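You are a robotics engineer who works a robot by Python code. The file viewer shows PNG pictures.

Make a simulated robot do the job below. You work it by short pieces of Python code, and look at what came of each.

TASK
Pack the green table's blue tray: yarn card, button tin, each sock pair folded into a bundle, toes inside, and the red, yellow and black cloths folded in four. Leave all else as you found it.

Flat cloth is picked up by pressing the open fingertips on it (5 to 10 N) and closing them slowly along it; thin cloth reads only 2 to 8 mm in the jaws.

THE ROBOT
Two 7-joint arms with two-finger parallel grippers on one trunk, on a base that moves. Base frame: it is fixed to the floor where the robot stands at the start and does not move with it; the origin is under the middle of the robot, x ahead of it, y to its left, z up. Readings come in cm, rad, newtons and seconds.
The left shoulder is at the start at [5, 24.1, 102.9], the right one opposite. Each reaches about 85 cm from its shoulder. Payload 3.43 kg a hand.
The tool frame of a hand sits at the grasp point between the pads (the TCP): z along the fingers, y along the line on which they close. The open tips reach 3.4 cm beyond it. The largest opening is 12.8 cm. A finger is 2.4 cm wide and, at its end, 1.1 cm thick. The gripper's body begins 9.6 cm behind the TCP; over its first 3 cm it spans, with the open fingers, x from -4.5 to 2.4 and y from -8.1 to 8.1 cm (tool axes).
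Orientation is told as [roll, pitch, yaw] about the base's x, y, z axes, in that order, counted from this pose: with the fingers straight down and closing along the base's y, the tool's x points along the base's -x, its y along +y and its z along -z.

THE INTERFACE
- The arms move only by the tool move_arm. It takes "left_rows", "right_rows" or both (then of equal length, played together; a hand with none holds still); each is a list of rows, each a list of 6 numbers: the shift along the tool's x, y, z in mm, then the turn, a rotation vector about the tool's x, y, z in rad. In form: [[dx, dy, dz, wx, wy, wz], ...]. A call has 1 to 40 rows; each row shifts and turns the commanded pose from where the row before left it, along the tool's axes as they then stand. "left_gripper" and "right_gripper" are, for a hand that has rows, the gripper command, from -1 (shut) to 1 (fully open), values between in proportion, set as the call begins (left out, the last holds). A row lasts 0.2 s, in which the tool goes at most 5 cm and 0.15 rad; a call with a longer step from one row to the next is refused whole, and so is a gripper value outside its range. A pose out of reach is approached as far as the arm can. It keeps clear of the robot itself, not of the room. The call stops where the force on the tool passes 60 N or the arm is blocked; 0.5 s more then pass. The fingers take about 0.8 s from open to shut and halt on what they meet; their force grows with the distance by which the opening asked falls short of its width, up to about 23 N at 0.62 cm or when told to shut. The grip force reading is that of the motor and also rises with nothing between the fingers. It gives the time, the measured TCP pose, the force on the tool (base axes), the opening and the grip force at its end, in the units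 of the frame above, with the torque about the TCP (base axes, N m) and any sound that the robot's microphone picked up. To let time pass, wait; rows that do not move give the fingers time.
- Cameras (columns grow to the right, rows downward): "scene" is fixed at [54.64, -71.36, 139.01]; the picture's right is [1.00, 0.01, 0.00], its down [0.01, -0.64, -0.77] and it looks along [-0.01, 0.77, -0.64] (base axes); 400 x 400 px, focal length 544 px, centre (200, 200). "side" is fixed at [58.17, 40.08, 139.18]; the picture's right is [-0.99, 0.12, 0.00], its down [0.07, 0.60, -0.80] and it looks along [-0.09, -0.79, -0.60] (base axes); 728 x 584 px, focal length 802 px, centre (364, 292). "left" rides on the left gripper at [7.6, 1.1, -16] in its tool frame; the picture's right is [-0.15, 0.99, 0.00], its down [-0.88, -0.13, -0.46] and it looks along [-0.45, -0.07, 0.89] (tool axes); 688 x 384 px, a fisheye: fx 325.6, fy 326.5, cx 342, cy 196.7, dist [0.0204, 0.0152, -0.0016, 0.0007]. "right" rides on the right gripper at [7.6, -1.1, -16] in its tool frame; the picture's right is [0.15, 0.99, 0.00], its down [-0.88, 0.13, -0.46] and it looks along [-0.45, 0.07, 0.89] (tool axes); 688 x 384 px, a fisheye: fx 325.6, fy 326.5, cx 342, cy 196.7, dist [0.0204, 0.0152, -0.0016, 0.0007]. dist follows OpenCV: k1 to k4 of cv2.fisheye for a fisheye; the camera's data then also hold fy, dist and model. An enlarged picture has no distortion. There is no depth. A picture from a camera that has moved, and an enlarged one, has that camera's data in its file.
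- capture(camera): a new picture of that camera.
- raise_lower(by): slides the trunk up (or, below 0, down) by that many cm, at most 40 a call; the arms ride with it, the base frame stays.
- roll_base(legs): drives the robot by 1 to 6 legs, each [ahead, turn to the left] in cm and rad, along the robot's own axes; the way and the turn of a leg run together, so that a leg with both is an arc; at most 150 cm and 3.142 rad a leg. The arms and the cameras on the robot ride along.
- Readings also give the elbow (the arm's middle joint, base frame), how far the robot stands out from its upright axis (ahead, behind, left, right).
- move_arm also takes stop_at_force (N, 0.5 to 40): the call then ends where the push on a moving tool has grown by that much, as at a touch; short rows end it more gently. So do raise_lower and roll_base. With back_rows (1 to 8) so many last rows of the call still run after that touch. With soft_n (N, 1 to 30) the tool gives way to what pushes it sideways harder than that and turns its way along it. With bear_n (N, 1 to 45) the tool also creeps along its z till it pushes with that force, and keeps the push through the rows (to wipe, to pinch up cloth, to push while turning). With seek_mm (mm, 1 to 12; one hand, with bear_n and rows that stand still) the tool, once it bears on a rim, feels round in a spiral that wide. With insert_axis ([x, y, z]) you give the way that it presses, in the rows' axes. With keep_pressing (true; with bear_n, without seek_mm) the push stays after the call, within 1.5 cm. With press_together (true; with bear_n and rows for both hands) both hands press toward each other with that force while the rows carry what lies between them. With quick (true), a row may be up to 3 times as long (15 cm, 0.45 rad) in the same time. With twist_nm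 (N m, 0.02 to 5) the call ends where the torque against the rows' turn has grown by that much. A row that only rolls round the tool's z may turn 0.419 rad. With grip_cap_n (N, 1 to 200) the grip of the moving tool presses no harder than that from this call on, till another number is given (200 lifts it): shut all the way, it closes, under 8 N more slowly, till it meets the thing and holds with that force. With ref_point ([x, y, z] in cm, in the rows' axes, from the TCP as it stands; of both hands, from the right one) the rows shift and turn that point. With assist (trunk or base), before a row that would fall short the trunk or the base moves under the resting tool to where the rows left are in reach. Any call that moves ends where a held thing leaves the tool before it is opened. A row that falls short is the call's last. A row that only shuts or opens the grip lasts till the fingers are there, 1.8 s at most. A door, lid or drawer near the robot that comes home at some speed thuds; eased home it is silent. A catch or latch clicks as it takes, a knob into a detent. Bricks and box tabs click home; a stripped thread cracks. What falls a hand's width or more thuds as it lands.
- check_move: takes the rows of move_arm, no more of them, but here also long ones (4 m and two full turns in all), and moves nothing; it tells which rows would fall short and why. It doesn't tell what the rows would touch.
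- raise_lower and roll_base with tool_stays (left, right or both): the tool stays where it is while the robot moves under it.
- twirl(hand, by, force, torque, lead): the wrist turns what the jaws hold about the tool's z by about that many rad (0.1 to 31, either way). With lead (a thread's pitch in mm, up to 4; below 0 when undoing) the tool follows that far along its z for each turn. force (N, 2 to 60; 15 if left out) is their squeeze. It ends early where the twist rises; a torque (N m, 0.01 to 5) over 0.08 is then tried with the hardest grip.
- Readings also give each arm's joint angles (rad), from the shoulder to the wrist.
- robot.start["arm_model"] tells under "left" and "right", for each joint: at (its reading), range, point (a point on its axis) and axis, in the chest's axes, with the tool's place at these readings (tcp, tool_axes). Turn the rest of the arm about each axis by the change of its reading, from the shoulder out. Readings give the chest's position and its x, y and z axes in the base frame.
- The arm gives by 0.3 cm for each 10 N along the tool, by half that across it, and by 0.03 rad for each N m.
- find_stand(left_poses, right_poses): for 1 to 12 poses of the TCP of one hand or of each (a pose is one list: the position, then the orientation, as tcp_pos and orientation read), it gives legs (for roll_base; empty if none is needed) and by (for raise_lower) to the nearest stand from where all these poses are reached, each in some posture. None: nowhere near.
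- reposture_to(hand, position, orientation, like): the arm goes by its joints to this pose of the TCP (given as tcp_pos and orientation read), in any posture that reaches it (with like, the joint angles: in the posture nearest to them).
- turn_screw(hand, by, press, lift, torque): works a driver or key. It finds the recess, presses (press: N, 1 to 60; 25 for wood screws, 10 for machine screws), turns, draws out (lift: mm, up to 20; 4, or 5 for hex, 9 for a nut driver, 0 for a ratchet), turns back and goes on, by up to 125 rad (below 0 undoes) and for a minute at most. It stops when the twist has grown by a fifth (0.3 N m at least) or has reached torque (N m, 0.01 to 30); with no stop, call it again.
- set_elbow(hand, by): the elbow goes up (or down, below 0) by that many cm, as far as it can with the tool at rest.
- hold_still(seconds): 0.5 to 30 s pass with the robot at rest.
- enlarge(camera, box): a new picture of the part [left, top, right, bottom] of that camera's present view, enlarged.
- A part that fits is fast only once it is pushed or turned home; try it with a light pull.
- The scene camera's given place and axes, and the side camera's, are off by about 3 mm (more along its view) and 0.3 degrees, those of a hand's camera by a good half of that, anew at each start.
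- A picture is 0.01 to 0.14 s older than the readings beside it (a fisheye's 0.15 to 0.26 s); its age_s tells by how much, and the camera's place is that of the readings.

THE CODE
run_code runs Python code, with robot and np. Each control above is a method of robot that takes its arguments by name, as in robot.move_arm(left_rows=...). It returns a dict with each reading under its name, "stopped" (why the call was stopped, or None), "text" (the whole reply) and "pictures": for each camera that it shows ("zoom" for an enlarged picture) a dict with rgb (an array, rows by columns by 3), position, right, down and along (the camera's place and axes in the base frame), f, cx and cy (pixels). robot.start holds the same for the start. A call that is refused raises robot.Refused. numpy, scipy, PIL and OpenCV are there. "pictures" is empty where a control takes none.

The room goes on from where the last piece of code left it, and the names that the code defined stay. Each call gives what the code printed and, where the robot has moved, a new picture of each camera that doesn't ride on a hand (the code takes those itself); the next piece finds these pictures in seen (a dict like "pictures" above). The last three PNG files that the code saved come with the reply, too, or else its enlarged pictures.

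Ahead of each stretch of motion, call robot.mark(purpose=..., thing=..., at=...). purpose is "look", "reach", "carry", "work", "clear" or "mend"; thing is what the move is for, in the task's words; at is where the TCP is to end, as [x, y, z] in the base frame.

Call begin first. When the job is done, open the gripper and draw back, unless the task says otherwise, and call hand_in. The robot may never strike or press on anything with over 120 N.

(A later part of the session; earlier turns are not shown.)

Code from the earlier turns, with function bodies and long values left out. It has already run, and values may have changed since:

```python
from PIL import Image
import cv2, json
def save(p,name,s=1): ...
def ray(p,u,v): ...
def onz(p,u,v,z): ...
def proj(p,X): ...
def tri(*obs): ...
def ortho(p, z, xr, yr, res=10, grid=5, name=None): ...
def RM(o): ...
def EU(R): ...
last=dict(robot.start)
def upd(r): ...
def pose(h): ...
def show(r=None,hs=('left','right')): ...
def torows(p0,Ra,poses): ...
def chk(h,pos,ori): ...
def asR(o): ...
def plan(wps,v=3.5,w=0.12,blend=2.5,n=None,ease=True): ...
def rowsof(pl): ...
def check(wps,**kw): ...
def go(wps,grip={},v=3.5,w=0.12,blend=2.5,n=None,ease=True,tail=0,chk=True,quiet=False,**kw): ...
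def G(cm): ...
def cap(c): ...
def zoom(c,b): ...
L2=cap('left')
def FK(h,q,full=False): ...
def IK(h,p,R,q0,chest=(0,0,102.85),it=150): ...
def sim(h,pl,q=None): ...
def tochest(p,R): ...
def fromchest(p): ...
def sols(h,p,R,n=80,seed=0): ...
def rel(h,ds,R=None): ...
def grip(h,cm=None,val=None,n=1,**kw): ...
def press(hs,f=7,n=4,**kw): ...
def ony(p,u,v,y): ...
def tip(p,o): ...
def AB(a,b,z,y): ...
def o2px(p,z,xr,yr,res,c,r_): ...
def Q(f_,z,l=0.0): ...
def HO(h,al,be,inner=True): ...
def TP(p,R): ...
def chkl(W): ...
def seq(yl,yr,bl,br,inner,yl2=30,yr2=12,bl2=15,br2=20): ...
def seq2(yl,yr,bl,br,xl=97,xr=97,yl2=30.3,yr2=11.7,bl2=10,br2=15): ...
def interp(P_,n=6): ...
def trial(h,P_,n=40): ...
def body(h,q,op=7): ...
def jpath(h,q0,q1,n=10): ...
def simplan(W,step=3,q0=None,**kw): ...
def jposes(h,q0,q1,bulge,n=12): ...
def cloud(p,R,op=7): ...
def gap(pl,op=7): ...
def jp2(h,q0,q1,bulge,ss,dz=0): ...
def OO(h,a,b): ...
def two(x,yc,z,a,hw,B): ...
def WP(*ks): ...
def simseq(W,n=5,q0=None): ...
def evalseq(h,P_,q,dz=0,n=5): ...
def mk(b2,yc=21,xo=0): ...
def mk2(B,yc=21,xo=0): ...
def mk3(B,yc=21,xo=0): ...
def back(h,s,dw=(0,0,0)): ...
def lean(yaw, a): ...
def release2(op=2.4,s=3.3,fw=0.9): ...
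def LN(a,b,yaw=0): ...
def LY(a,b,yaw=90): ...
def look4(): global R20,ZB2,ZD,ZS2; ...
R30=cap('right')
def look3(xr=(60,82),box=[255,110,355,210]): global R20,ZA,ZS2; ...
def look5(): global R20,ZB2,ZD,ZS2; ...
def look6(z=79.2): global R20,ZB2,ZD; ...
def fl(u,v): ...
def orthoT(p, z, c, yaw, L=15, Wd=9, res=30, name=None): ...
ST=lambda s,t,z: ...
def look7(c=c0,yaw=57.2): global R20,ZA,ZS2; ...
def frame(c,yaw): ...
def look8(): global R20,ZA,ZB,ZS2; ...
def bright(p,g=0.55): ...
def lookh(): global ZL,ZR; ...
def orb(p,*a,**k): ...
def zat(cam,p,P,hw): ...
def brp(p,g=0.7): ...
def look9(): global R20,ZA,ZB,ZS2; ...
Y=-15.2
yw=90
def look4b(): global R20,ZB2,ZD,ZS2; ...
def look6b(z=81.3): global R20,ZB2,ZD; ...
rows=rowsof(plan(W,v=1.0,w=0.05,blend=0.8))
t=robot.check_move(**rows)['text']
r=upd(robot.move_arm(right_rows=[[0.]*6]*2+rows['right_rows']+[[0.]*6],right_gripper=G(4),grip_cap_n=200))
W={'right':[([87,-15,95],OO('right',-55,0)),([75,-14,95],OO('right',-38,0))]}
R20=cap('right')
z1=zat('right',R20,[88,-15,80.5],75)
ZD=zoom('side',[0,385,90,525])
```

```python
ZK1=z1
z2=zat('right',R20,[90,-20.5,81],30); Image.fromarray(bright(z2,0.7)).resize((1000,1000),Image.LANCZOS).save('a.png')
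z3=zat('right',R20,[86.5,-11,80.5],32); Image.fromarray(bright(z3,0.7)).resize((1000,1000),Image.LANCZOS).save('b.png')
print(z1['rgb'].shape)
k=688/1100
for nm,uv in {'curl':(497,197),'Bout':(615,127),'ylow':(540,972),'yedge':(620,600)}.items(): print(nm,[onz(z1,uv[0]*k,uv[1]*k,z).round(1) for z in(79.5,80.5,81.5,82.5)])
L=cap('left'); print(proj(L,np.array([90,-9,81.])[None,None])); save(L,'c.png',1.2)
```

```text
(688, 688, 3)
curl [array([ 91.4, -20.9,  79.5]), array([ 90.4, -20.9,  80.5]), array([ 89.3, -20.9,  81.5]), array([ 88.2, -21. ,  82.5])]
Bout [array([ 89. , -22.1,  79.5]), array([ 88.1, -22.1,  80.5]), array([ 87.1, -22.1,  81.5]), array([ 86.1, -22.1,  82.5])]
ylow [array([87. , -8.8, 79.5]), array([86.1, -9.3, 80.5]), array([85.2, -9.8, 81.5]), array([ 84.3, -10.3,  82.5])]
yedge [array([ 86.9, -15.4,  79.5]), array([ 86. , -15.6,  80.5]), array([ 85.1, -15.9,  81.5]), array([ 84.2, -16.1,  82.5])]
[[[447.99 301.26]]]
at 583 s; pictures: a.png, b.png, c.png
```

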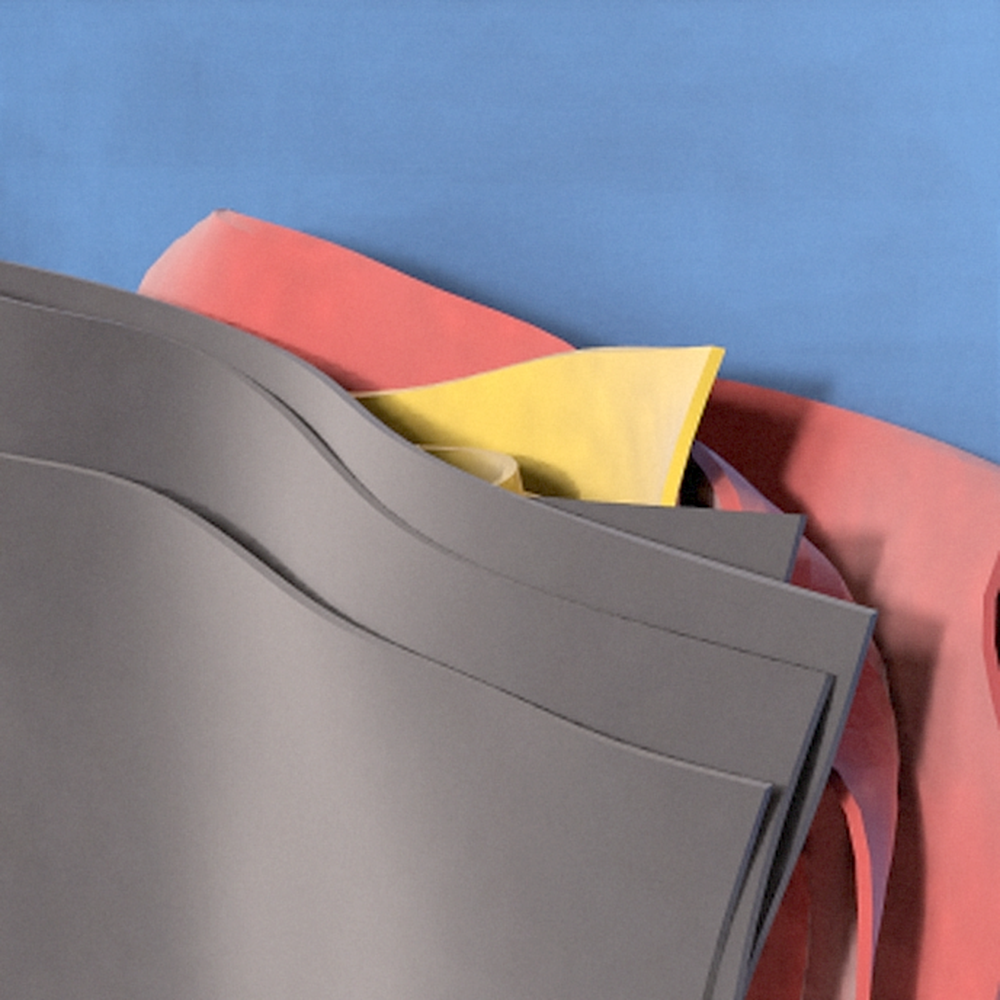

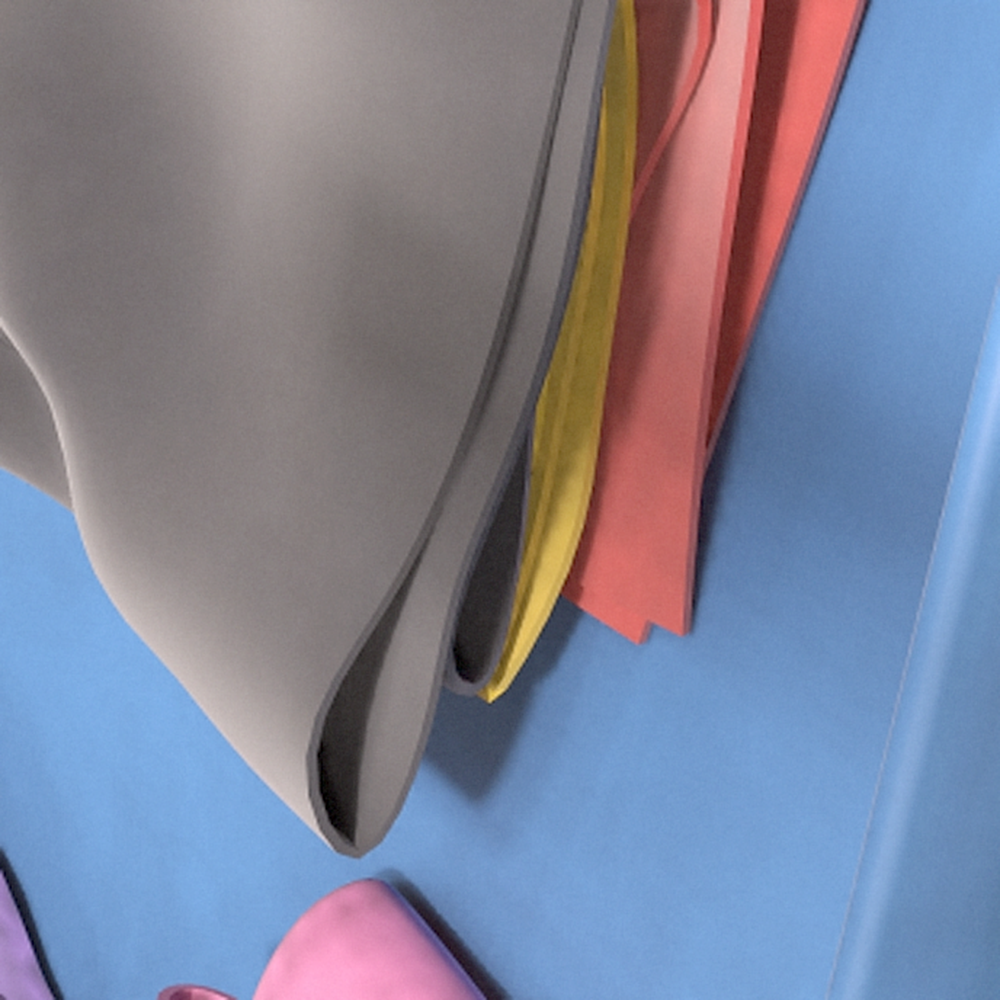

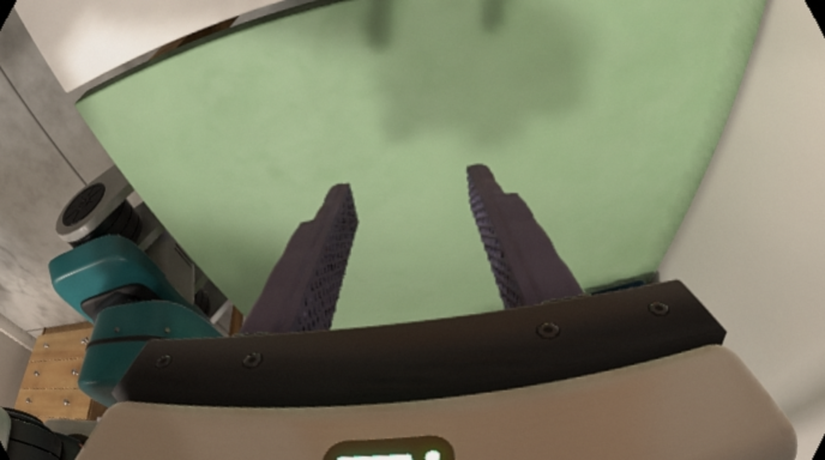

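```python
W={'right':[([82,-23,95],OO('right',-55,25)),([88,-29.5,94],OO('right',-72,48))]}
simplan(W,v=2.5,w=0.11,blend=3); print(check(W,v=2.5,w=0.11,blend=3))
robot.mark(purpose='look',thing='yellow cloth',at=[88,-29.5,94])
go(W,v=2.5,w=0.11,blend=3,tail=2)
R22=cap('right'); save(R22,'a.png',1.2)
z4=zat('right',R22,[91.5,-20.5,81.5],85); Image.fromarray(bright(z4,0.7)).resize((1200,1200),Image.LANCZOS).save('b.png')
z5=zat('right',R22,[90,-21,81.5],42); Image.fromarray(bright(z5,0.6)).resize((1000,1000),Image.LANCZOS).save('c.png')
```

```text
right 12 rows
   0 True tcp [ 75.5  -14.63  95.06] q [ 1.99  1.23 -1.67  2.48  1.04 -1.35 -0.24] minz 89.3 maxx 81.0 el [ 46. -43. 107.] wr [ 57. -15. 110.]
   3 True tcp [ 79.13 -19.32  95.03] q [ 1.97  1.39 -1.66  2.16  1.47 -1.08 -0.81] minz 89.5 maxx 84.8 el [ 42. -45. 105.] wr [ 64. -25. 112.]
   6 True tcp [ 83.07 -24.14  94.81] q [ 1.9   1.33 -1.66  1.68  2.   -1.12 -1.38] minz 89.9 maxx 88.6 el [ 44. -44. 105.] wr [ 72. -36. 112.]
   9 True tcp [ 86.74 -28.14  94.21] q [ 1.78  1.1  -1.65  1.06  2.38 -1.42 -1.74] minz 90.2 maxx 92.2 el [ 51. -41. 106.] wr [ 80. -44. 110.]
  11 True tcp [ 88.  -29.5  94. ] q [ 1.73  0.95 -1.64  0.74  2.46 -1.6  -1.86] minz 90.4 maxx 94.3 el [ 54. -39. 106.] wr [ 83. -47. 109.]
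12 rows: every row is in reach
t 585.9 stopped None base [29.7, 9.64, 0.011] chest [29.74, 9.26, 102.46] out [66.0, 28.0, 60.0, 62.0]
  right [87.91, -29.49, 94.04] [-0.45, -0.78, 1.899] F [-2.7, 1.0, -1.4] open 12.78 gf 0.0 q [1.735, 0.96, -1.63, 0.752, 2.452, -1.593, -1.848] elb [54.2, -38.89, 105.5]
at 586 s; pictures: scene, side, a.png, b.png, c.png
```

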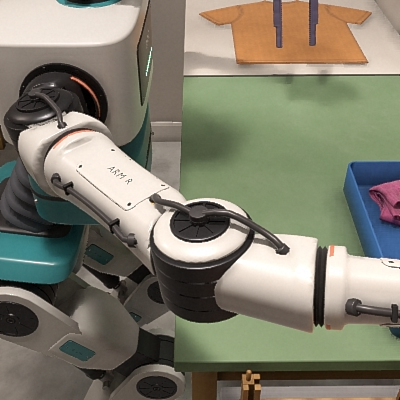

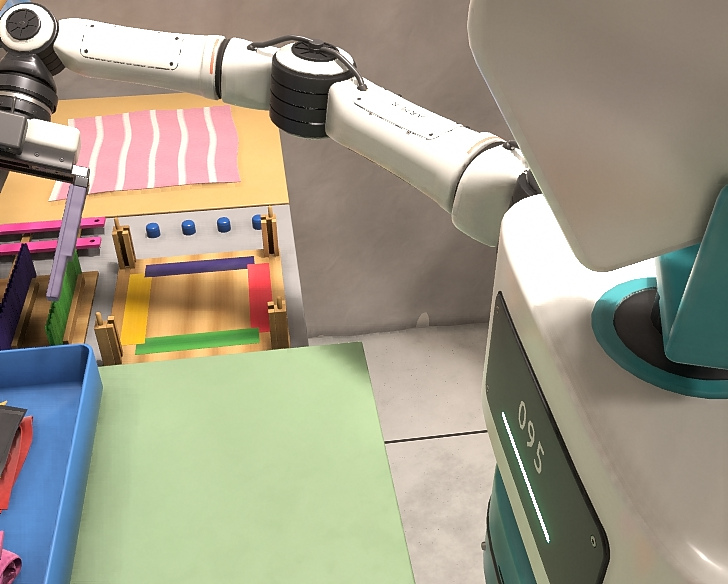

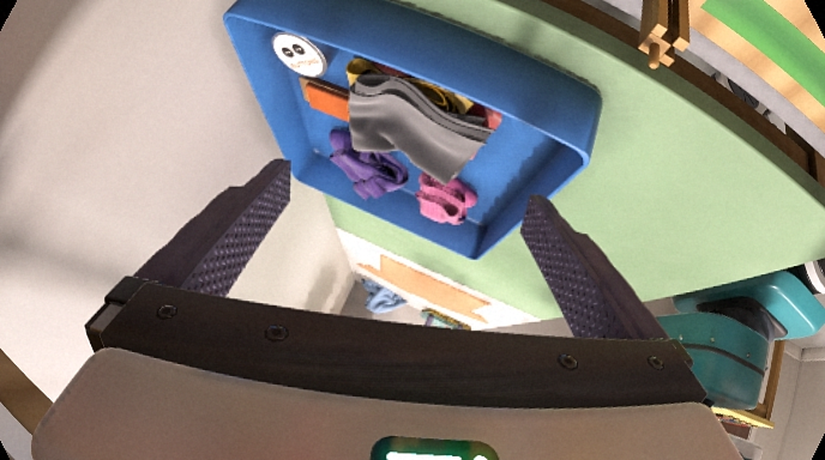

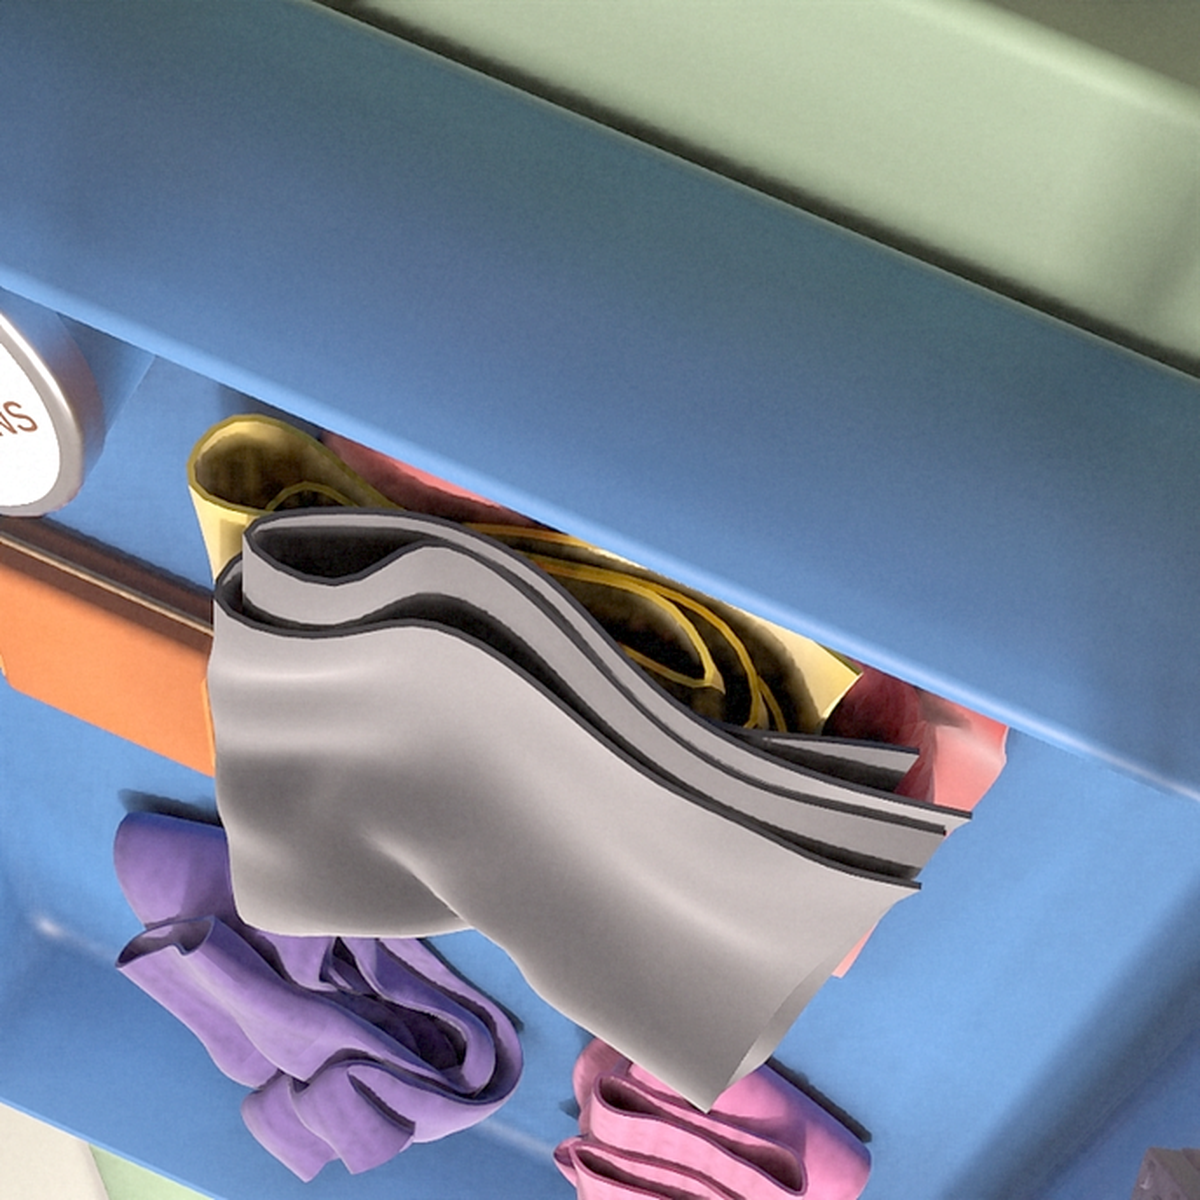

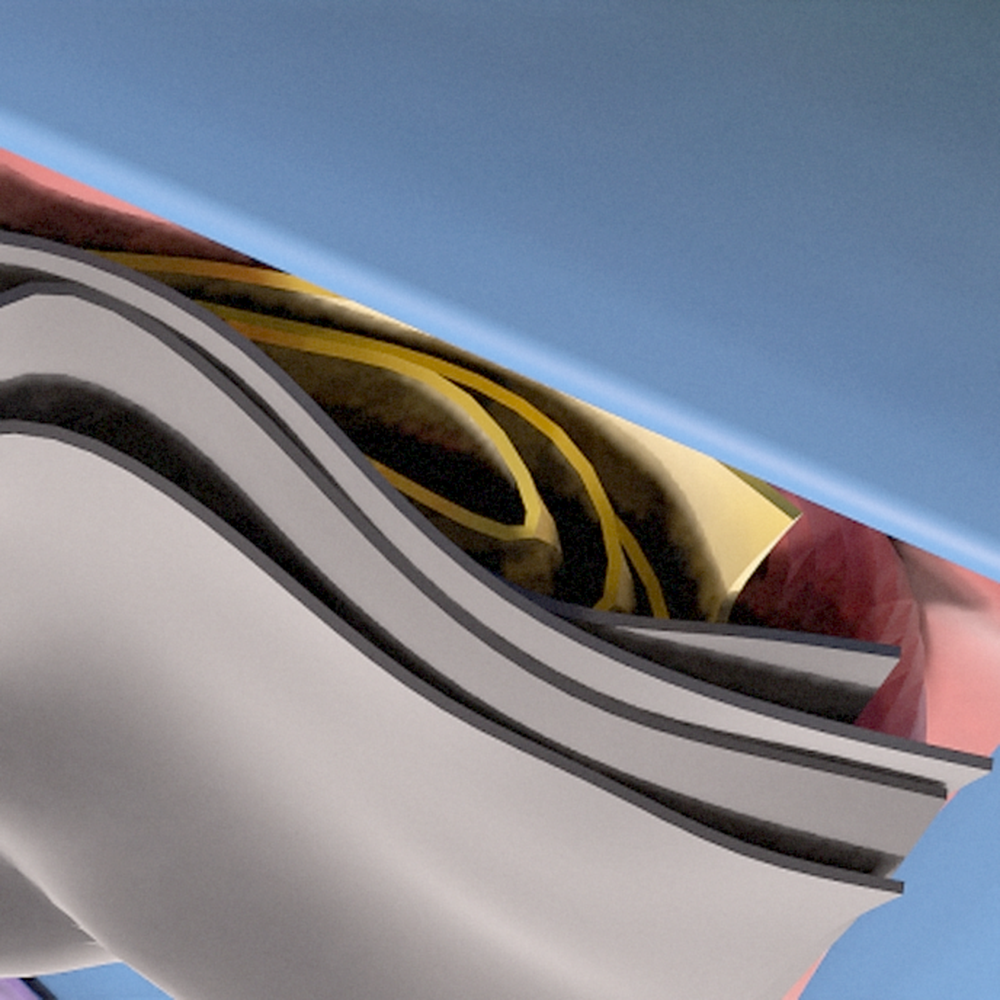

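```python
k1=688/1100; k4=688/1200
pts={'kBo':((660,220),(917,750)),'kBi':((701,273),(970,815)),'kAi':((677,312),(944,830)),'kAo':((643,372),(920,885)),'yloop':((497,197),(715,683)),'yBo':((615,127),(862,674)),
     'kAtube':((458,1058),(708,1110)),'kfoldIn':((155,72),(245,535)),'kfoldOut':((117,150),(216,595)),'redcorner':((810,210),(1005,745)),'kfar+y':((68,765),(240,915))}
for n,(a,b) in pts.items():
    print(n,tri((z1,a[0]*k1,a[1]*k1),(z4,b[0]*k4,b[1]*k4)))
z6=zat('right',R22,[86.5,-19,81],36); Image.fromarray(bright(z6,0.55)[::-1,::-1]).resize((1000,1000),Image.LANCZOS).save('a.png')
Image.fromarray(bright(z4,0.6)[::-1,::-1]).resize((1200,1200),Image.LANCZOS).rotate(22).save('b.png')
```

```text
kBo (array([ 86.46, -21.01,  80.85]), [0.0, 0.0])
kBi (array([ 85.27, -20.44,  81.08]), [0.01, 0.01])
kAi (array([ 85.51, -19.88,  81.14]), [0.01, 0.01])
kAo (array([ 85.44, -19.05,  81.67]), [0.01, 0.01])
yloop (array([ 89.66, -20.92,  81.17]), [0.02, 0.02])
yBo (array([ 87.69, -22.12,  80.87]), [0.0, 0.0])
kAtube (array([86.83, -7.47, 81.39]), [0.07, 0.07])
kfoldIn (array([ 96.67, -21.9 ,  82.92]), [0.01, 0.01])
kfoldOut (array([ 97.07, -20.63,  83.25]), [0.04, 0.04])
redcorner (array([ 84.99, -21.26,  79.92]), [0.41, 0.41])
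kfar+y (array([97.38, -9.55, 82.87]), [0.03, 0.03])
at 586 s; pictures: a.png, b.png
```

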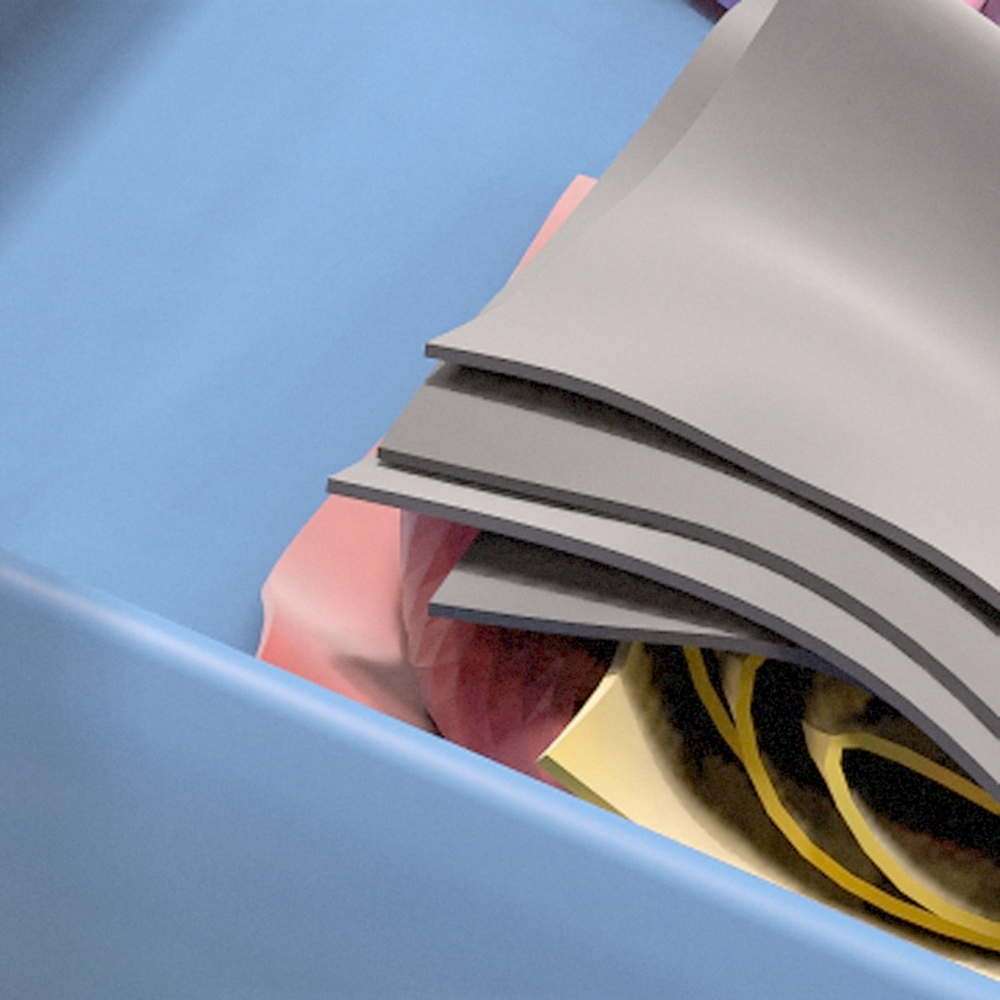

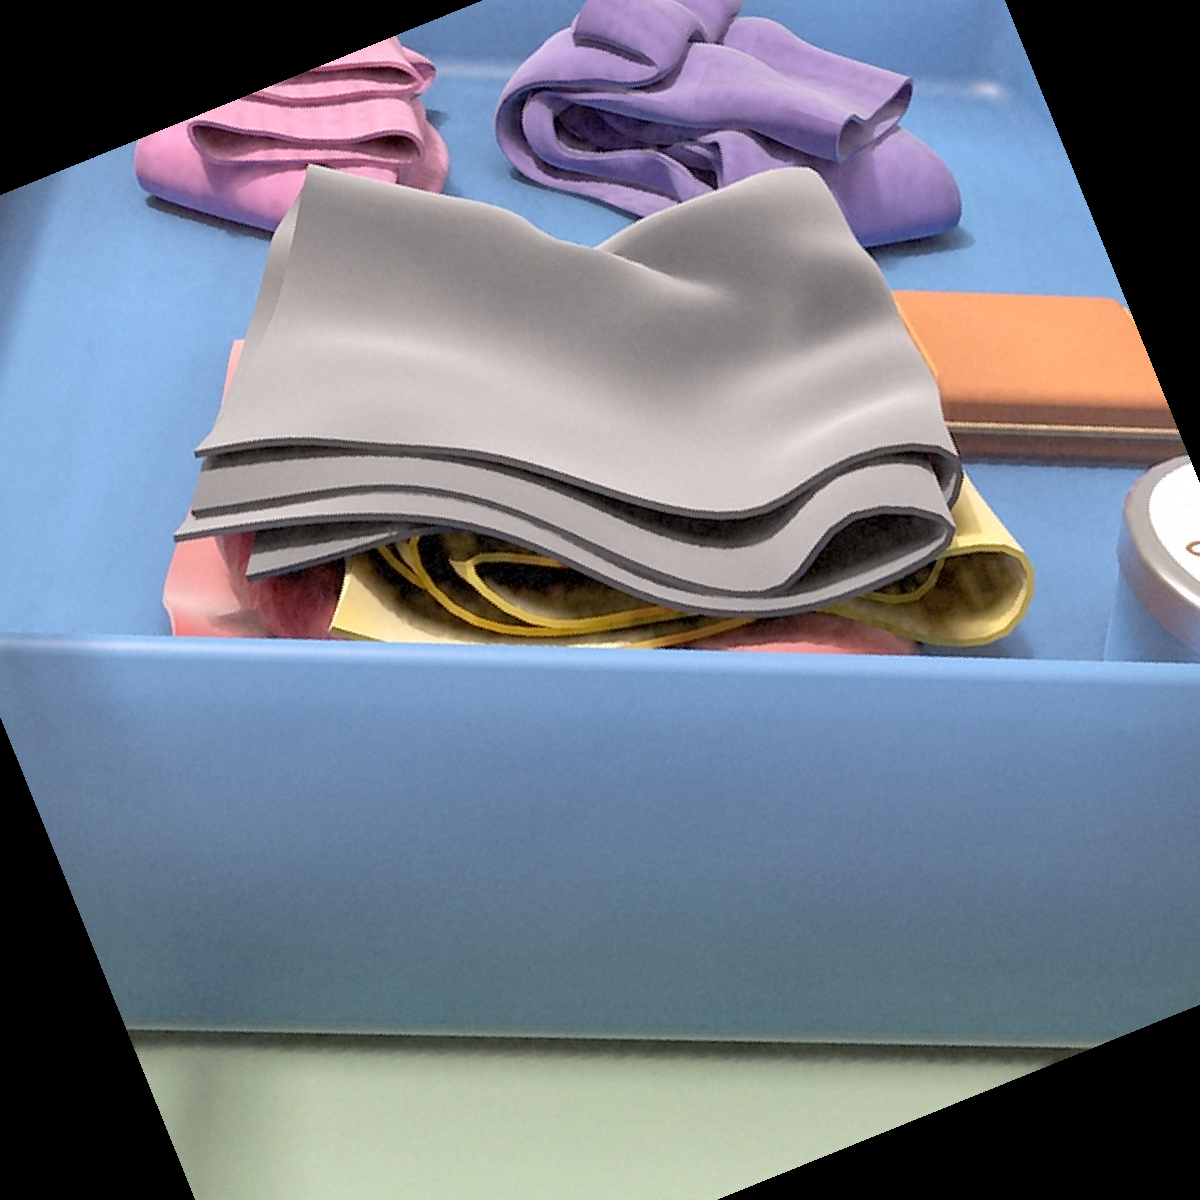

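```python
def onplane(p,u,v,P,n):
    o,dd=ray(p,u,v); return o+dd*((np.array(P)-o)@n)/(dd@n)
n=np.array([0.13,1,0])
for uv in [(920,885),(830,860),(750,815),(680,775),(600,710),(520,655),(430,622),(330,635),(240,625)]:
    print(onplane(z4,uv[0]*k4,uv[1]*k4,[85.44,-19.05,0],n).round(2))
print('loop',[ony(z4,u*k4,v*k4,-20.9).round(1) for u,v in [(715,683),(660,672),(622,648),(690,630),(640,590),(560,570)]])
print('loop2',[ony(z4,u*k4,v*k4,-20.0).round(1) for u,v in [(752,725),(755,680),(720,620),(782,730)]])
Rs=OO('right',-90,28)
W={'right':[TP([90,-21,87.5],OO('right',-84,35)),TP([90.7,-17.5,84.2],Rs),TP([90.5,-17.3,81.9],Rs),TP([86.5,-17.5,81.8],Rs)]}
simseq(W); print(chkl(W))
```

```text
[ 85.45 -19.05  81.68]
[ 86.93 -19.24  82.07]
[ 88.38 -19.43  82.05]
[ 89.64 -19.6   82.03]
[ 91.2 -19.8  81.7]
[ 92.68 -19.99  81.53]
[ 94.13 -20.18  81.79]
[ 95.34 -20.34  82.83]
[ 96.56 -20.5   83.42]
loop [array([ 89.7, -20.9,  81.2]), array([ 90.5, -20.9,  81.4]), array([ 91.2, -20.9,  81.3]), array([ 90.4, -20.9,  80.5]), array([ 91.3, -20.9,  80.2]), array([ 92.6, -20.9,  80.5])]
loop2 [array([ 88.9, -20. ,  80.9]), array([ 89.2, -20. ,  80.2]), array([ 90.1, -20. ,  79.4]), array([ 88.5, -20. ,  80.8])]
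right True tcp [ 89.7 -23.   90.3] q [ 1.78  0.79 -1.75  0.83  2.3  -1.53 -1.56] marg 0.41 el [ 58. -35. 107.] wr [ 88. -36. 109.]
right True tcp [ 90.7 -19.1  87.2] q [ 1.76  0.64 -1.81  0.76  2.25 -1.54 -1.46] marg 0.47 el [ 61. -32. 107.] wr [ 91. -30. 108.]
right True tcp [ 90.5 -18.9  84.9] q [ 1.73  0.66 -1.81  0.8   2.25 -1.49 -1.46] marg 0.47 el [ 61. -32. 106.] wr [ 90. -30. 106.]
right True tcp [ 86.5 -19.1  84.8] q [ 1.77  0.83 -1.83  1.11  2.22 -1.41 -1.35] marg 0.52 el [ 57. -36. 106.] wr [ 86. -30. 106.]
every row is in reach
at 586 s; pictures: scene, side
```

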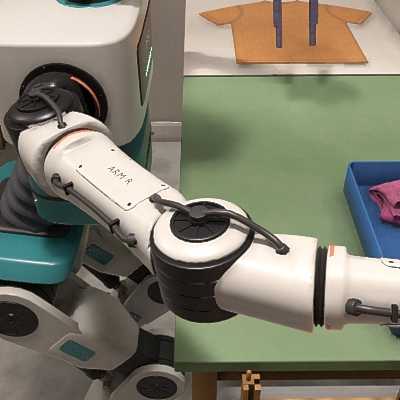

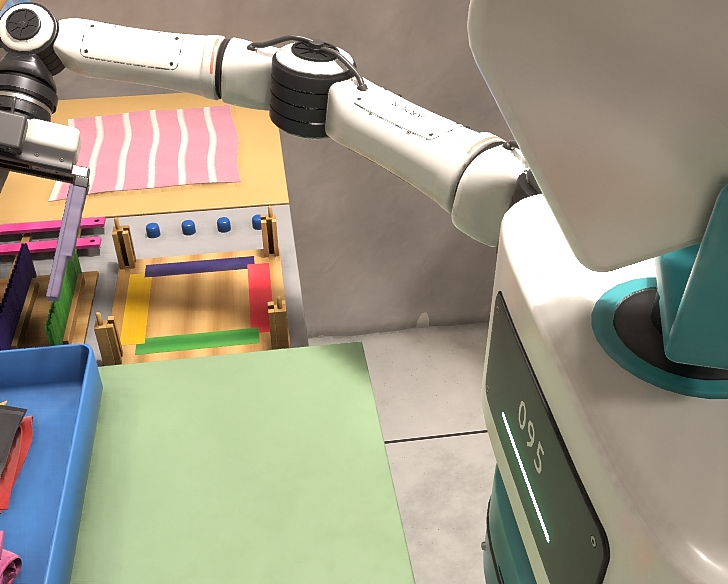

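```python
Rs=OO('right',-90,38)
W={'right':[TP([90.0,-21,87.5],OO('right',-84,42)),TP([90.3,-17.5,84.2],Rs),TP([90.2,-17.0,81.95],Rs)]}
simplan(W,v=1.5,w=0.07,blend=1.5,step=4)
robot.mark(purpose='mend',thing='yellow cloth',at=TP([86.5,-17,81.95],Rs)[0].round(1).tolist())
go(W,grip={'right':-1},v=1.5,w=0.07,blend=1.5,tail=1)
def look10(nm='a.png'):
    global R23,z7
    R23=cap('right'); z7=zat('right',R23,[90,-21,81],115)
    Image.fromarray(bright(z7,0.6)[::-1,::-1]).resize((1000,1000),Image.LANCZOS).save(nm)
look10('a.png')
go({'right':[TP([87.7,-17.0,81.95],Rs)]},n=6,tail=1)
look10('b.png')
ZD=zoom('side',[0,385,90,525]); Image.fromarray(bright(ZD,0.7)).save('c.png')
```

```text
right 12 rows
   0 True tcp [ 88.03 -29.1   93.78] q [ 1.73  0.95 -1.63  0.75  2.45 -1.59 -1.83] minz 90.2 maxx 94.4 el [ 54. -39. 106.] wr [ 83. -46. 109.]
   4 True tcp [ 89.33 -24.66  90.91] q [ 1.72  0.83 -1.69  0.74  2.41 -1.57 -1.69] minz 87.8 maxx 96.5 el [ 57. -36. 106.] wr [ 87. -41. 108.]
   8 True tcp [ 90.18 -20.19  87.27] q [ 1.69  0.7  -1.74  0.71  2.38 -1.56 -1.57] minz 84.5 maxx 98.2 el [ 60. -33. 105.] wr [ 90. -35. 106.]
  11 True tcp [ 90.2  -19.09  84.63] q [ 1.65  0.69 -1.75  0.73  2.37 -1.52 -1.56] minz 82.0 maxx 98.3 el [ 60. -33. 104.] wr [ 90. -34. 103.]
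t 588.6 stopped stopped in row 8 (right hand): the arm was blocked (hand on something outside); the commanded pose is now the measured one base [29.64, 9.6, 0.007] chest [29.7, 9.22, 102.46] out [64.0, 28.0, 60.0, 57.0]
  right [88.1, -26.14, 90.28] [-0.178, -0.742, 1.648] F [-2.7, -0.9, 0.2] open 0.0 gf 18.8 q [1.705, 0.902, -1.649, 0.827, 2.367, -1.55, -1.63] elb [55.4, -37.9, 105.1]
t 590.4 stopped None base [29.64, 8.92, 0.002] chest [29.64, 9.23, 102.46] out [64.0, 28.0, 60.0, 51.0]
  right [87.59, -19.12, 84.61] [0.0, -0.663, 1.569] F [-1.0, -0.5, -1.1] open 0.0 gf 17.7 q [1.632, 0.806, -1.67, 0.946, 2.297, -1.468, -1.471] elb [57.6, -35.8, 103.7]
at 590 s; hardest press of base, trunk or arm so far: 78 N; pictures: scene, side, a.png, b.png, c.png
```

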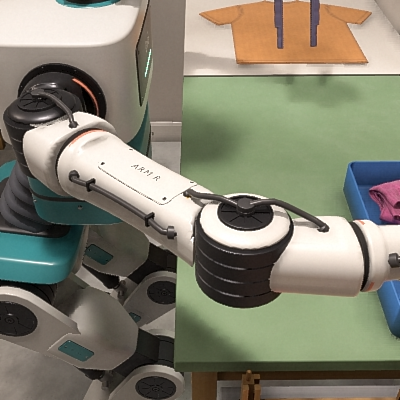

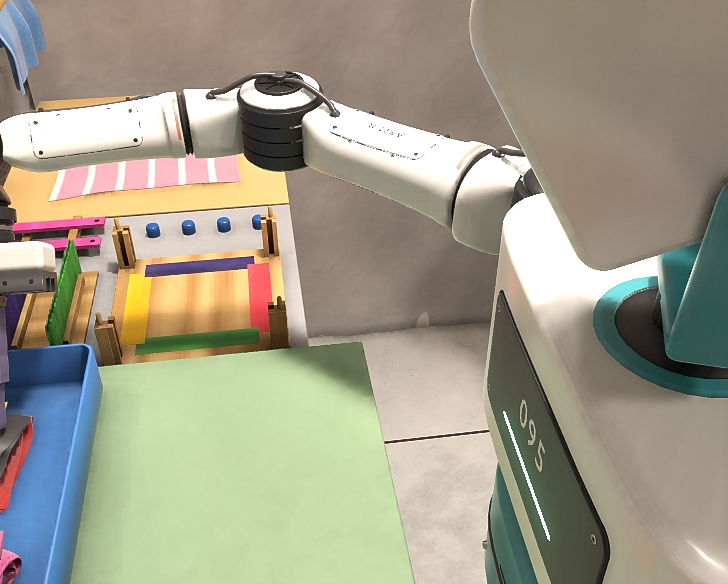

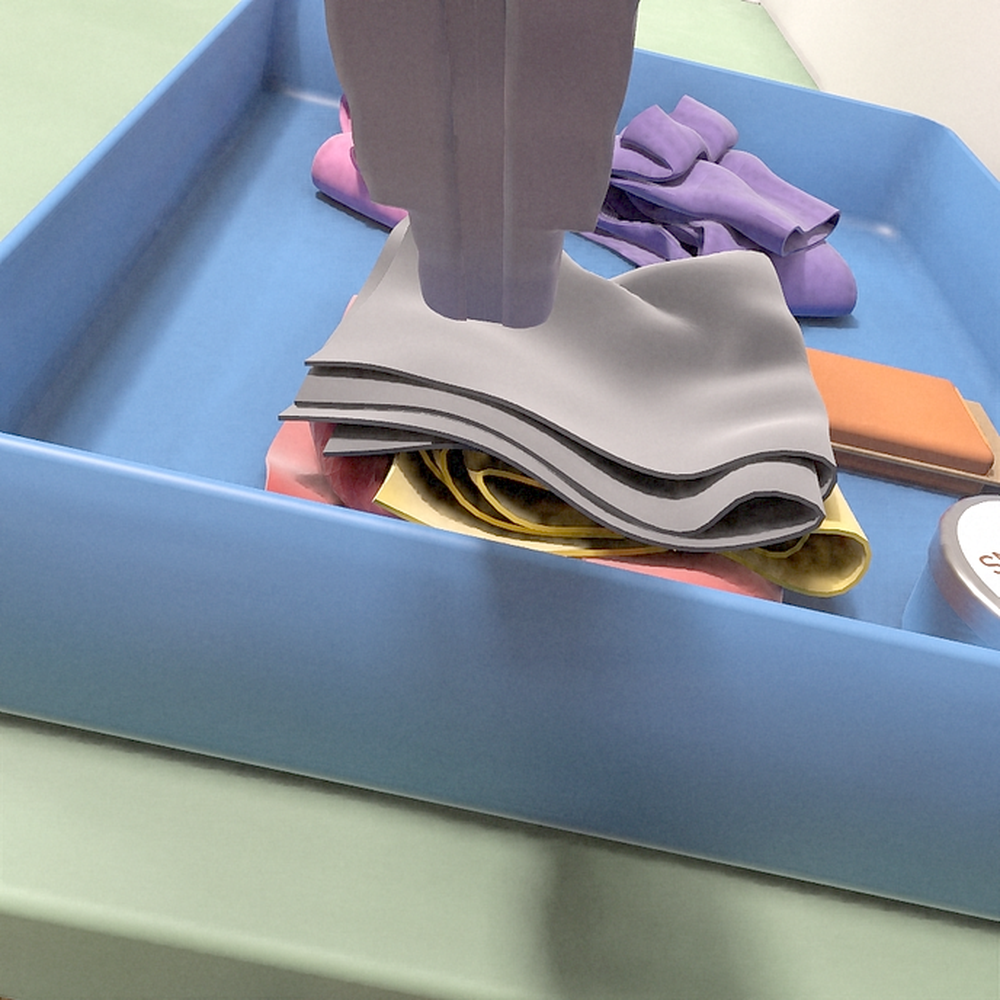

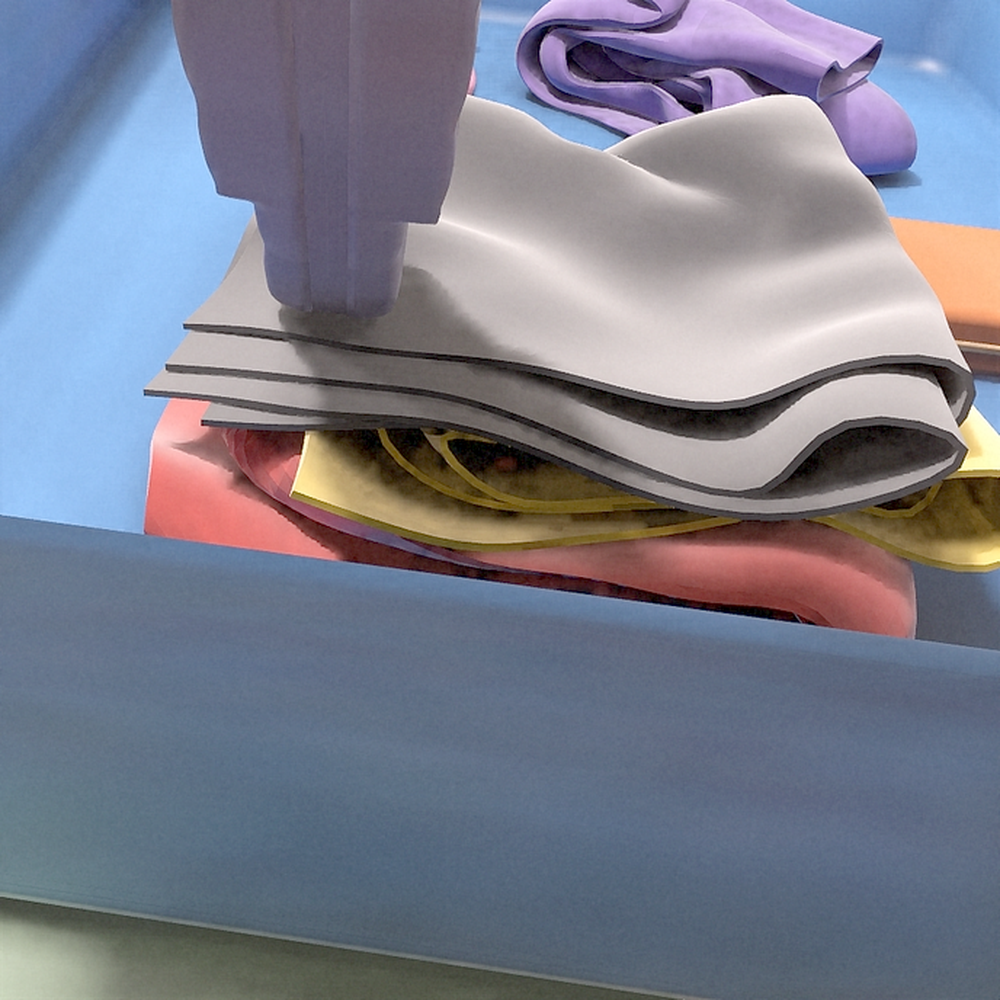

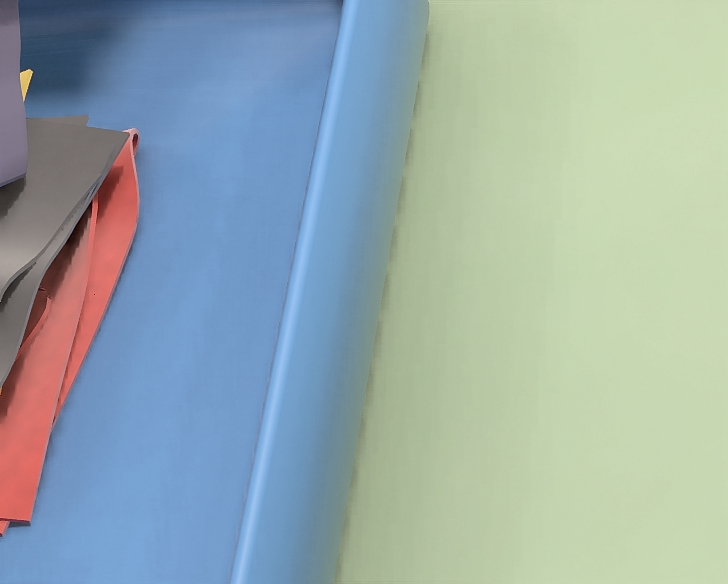

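```python
show()
ims=[]
for k in ('L1','L2','L3','R30'):
    v=globals()[k]; uv=proj(v,np.array([94,-38,113.])[None,None])[0,0]; print(k,uv,np.round(v['position'],1))
for k,box in (('L2',(20,90,220,270)),('L3',(0,40,200,220))):
    v=globals()[k]; ims.append(cv2.resize(np.asarray(v['rgb']).astype(np.uint8)[box[1]:box[3],box[0]:box[2]],None,fx=4.5,fy=4.5,interpolation=cv2.INTER_CUBIC))
Image.fromarray(np.hstack(ims)).save('a.png')
q=np.array(last['right_joint angles']); t,R,Bd,el,wr=body('right',q,0); print(t,el,wr)
for qq in ([1.705,0.902,-1.649,0.827,2.367,-1.55,-1.63],[1.72,0.83,-1.69,0.74,2.41,-1.57,-1.69]):
    t,R,Bd,el,wr=body('right',np.array(qq),0); print(t,el,wr,Bd.max(0))
save(R30,'b.png',1.3)
```

```text
t 590.4 stopped None base [29.64, 8.92, 0.002] chest [29.64, 9.23, 102.46] out [64.0, 28.0, 60.0, 51.0]
  left [72.98, 42.97, 92.06] [0.075, -0.389, -1.599] F [-0.4, 0.2, 1.3] open 5.98 gf 0.0 q [1.436, 1.255, -1.038, 1.721, 1.911, -1.73, -1.035] elb [45.9, 62.3, 102.0]
  right [87.59, -19.12, 84.61] [0.0, -0.663, 1.569] F [-1.0, -0.5, -1.1] open 0.0 gf 17.7 q [1.632, 0.806, -1.67, 0.946, 2.297, -1.468, -1.471] elb [57.6, -35.8, 103.7]
L1 [168.61 329.79] [ 26.7  11.3 120.9]
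L2 [140.99 160.41] [ 29.3  11.1 117.9]
L3 [  6.18 181.87] [ 58.9  20.7 117.8]
R30 [ 7.46e+08 -1.09e+10] [ 79.8 -11.7  98.1]
[ 87.61 -19.09  84.61] [ 57.59 -35.82 103.67] [ 87.58 -33.62 103.2 ]
[ 88.02 -26.17  90.34] [ 55.35 -37.92 105.09] [ 85.02 -42.13 107.46] [ 94.96 -23.82 103.58]
[ 89.18 -24.91  90.76] [ 56.9  -36.37 105.56] [ 86.51 -41.07 107.75] [ 96.34 -22.57 104.1 ]
at 590 s; hardest press of base, trunk or arm so far: 78 N; pictures: a.png, b.png
```

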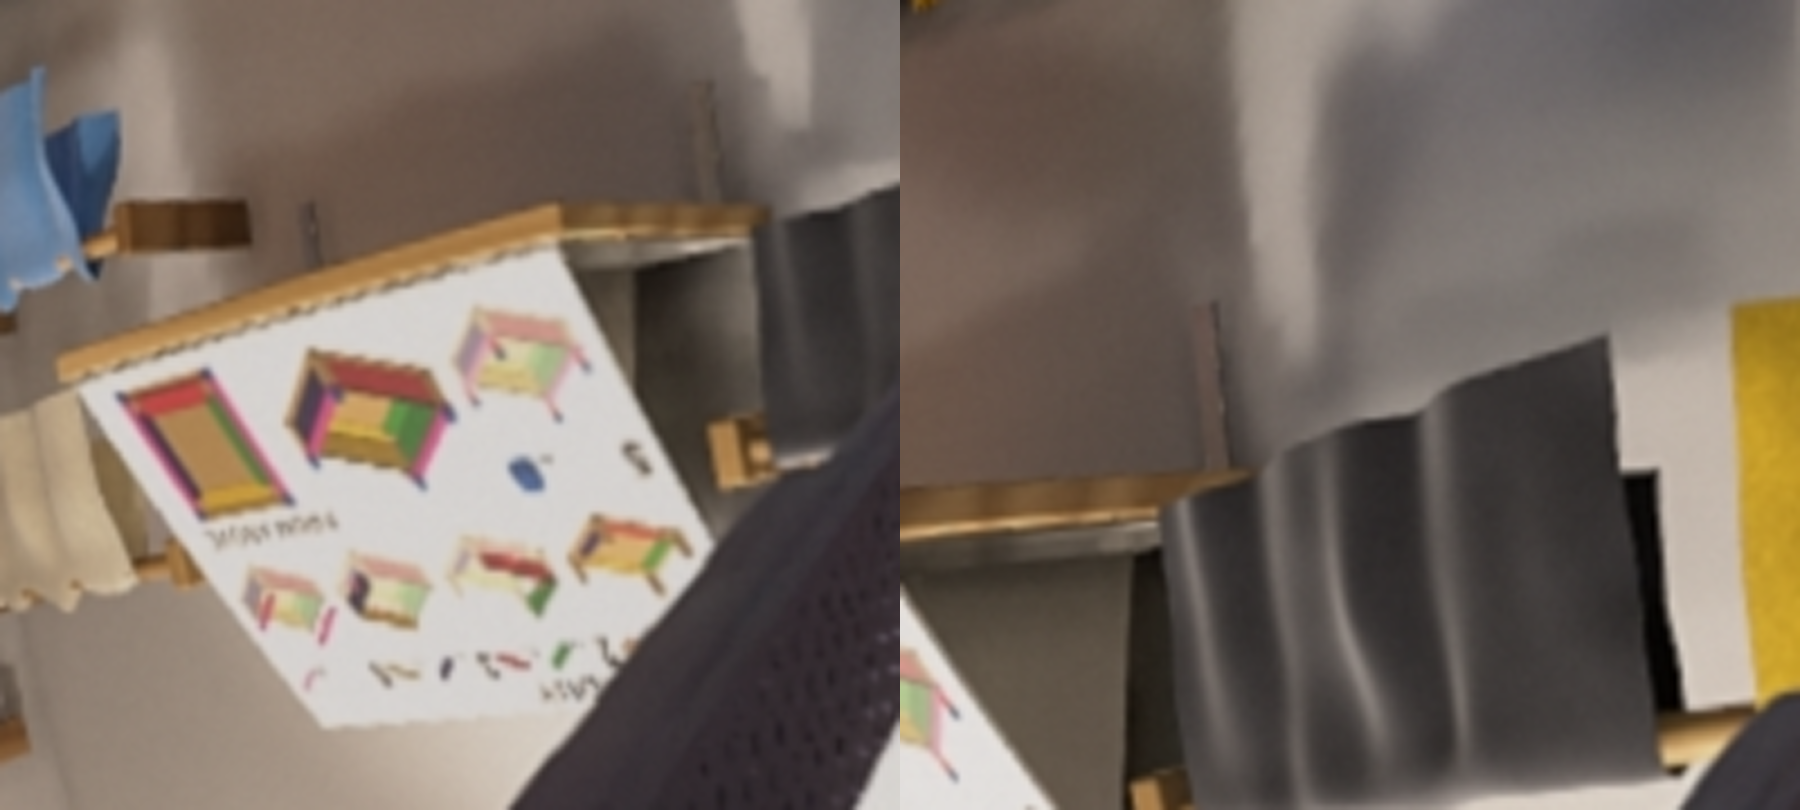

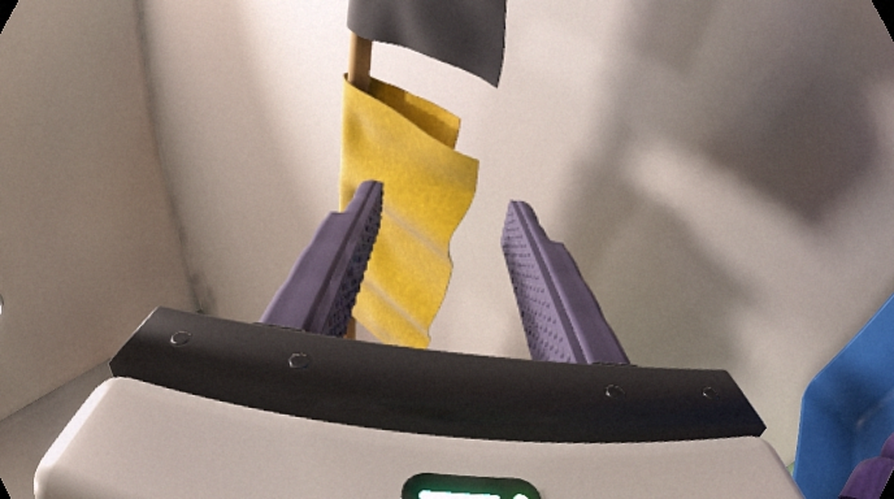

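```python
def campose(ref,refpose,pos,ori):
    p0,R0=refpose; R1=RM(ori); T=R1@R0.T; q=dict(ref)
    q['position']=np.array(pos)+T@(np.array(ref['position'])-p0)
    for k in('right','down','along'): q[k]=T@np.array(ref[k])
    return q
Rold=campose(R23,pose('right'),[91.42,-26.72,106.16],[-2.26,0.115,1.705])
print('shelf corner bottom',tri((Rold,428/1.5,112/1.5),(L2,143.8,135.6)))
print('shelf corner top',tri((Rold,402/1.5,101/1.5),(L2,144.2,143)))
print('far end',[onz(L2,33.3,168.9,z).round(1) for z in(110,111,112)])
# present camera check against a known point
print(tri((z1,615*k1,127*k1),(z7,688-293*0.688,688-493*0.688)), 'was 87.69 -22.12 80.87')
```

```text
shelf corner bottom (array([ 88.94, -32.55, 108.4 ]), [0.12, 0.12])
shelf corner top (array([ 88.99, -32.61, 109.89]), [0.02, 0.02])
far end [array([ 78.7, -59.4, 110. ]), array([ 72.4, -50.4, 111. ]), array([ 66.2, -41.5, 112. ])]
(array([ 87.62, -22.12,  80.95]), [0.0, 0.0]) was 87.69 -22.12 80.87
at 590 s; hardest press of base, trunk or arm so far: 78 N; pictures: none, as the robot has not moved
```

```python
def shelfd(W,**kw):
    out=[]
    for p,R in plan(W,**kw)['right']:
        w=p-23.6*R[:,2]; out.append(np.linalg.norm([max(88.9-w[0],0),max(w[1]+32.6,0),max(108.4-w[2],0)]))
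    return np.round(out,1)
Rs=OO('right',-72,38)
W={'right':[TP([88.0,-17,83.2],OO('right',-76,38)),TP([91.0,-17,83.5],Rs),TP([91.0,-17,82.15],Rs)]}
print(shelfd(W,v=1.0,w=0.06,blend=0.7)); simplan(W,v=1.0,w=0.06,blend=0.7)
robot.mark(purpose='mend',thing='yellow cloth',at=TP([87,-17,82.1],Rs)[0].round(1).tolist())
r=go(W,v=1.0,w=0.06,blend=0.7,tail=1)
look10('a.png')
```

```text
[5.4 5.5 5.9 6.5 7.2 7.3 7.  6.7 6.8 7.3 7.5]
right 11 rows
   0 True tcp [ 87.57 -19.12  84.7 ] q [ 1.63  0.82 -1.67  0.97  2.29 -1.45 -1.47] minz 81.9 maxx 95.5 el [ 57. -36. 104.] wr [ 87. -34. 103.]
   3 True tcp [ 87.43 -19.1   85.42] q [ 1.64  0.94 -1.65  1.17  2.25 -1.3  -1.49] minz 82.0 maxx 94.4 el [ 55. -39. 104.] wr [ 84. -34. 104.]
   6 True tcp [ 88.76 -19.09  85.92] q [ 1.63  0.96 -1.63  1.21  2.23 -1.2  -1.53] minz 82.1 maxx 94.9 el [ 54. -39. 104.] wr [ 84. -34. 104.]
   9 True tcp [ 90.17 -19.09  85.  ] q [ 1.61  0.93 -1.62  1.16  2.23 -1.17 -1.58] minz 81.0 maxx 96.0 el [ 55. -39. 103.] wr [ 84. -34. 103.]
  10 True tcp [ 90.17 -19.09  84.7 ] q [ 1.6   0.93 -1.63  1.16  2.23 -1.17 -1.59] minz 80.7 maxx 96.0 el [ 55. -39. 103.] wr [ 84. -34. 102.]
t 592.8 stopped None base [29.64, 8.92, 0.002] chest [29.64, 9.23, 102.42] out [65.0, 28.0, 59.0, 54.0]
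  right [90.16, -19.09, 84.73] [-0.389, -0.625, 1.808] F [-2.7, 1.3, -0.5] open 0.0 gf 18.4 q [1.613, 0.932, -1.641, 1.162, 2.241, -1.166, -1.592] elb [54.8, -38.5, 103.1]
at 593 s; hardest press of base, trunk or arm so far: 78 N; pictures: scene, side, a.png
```

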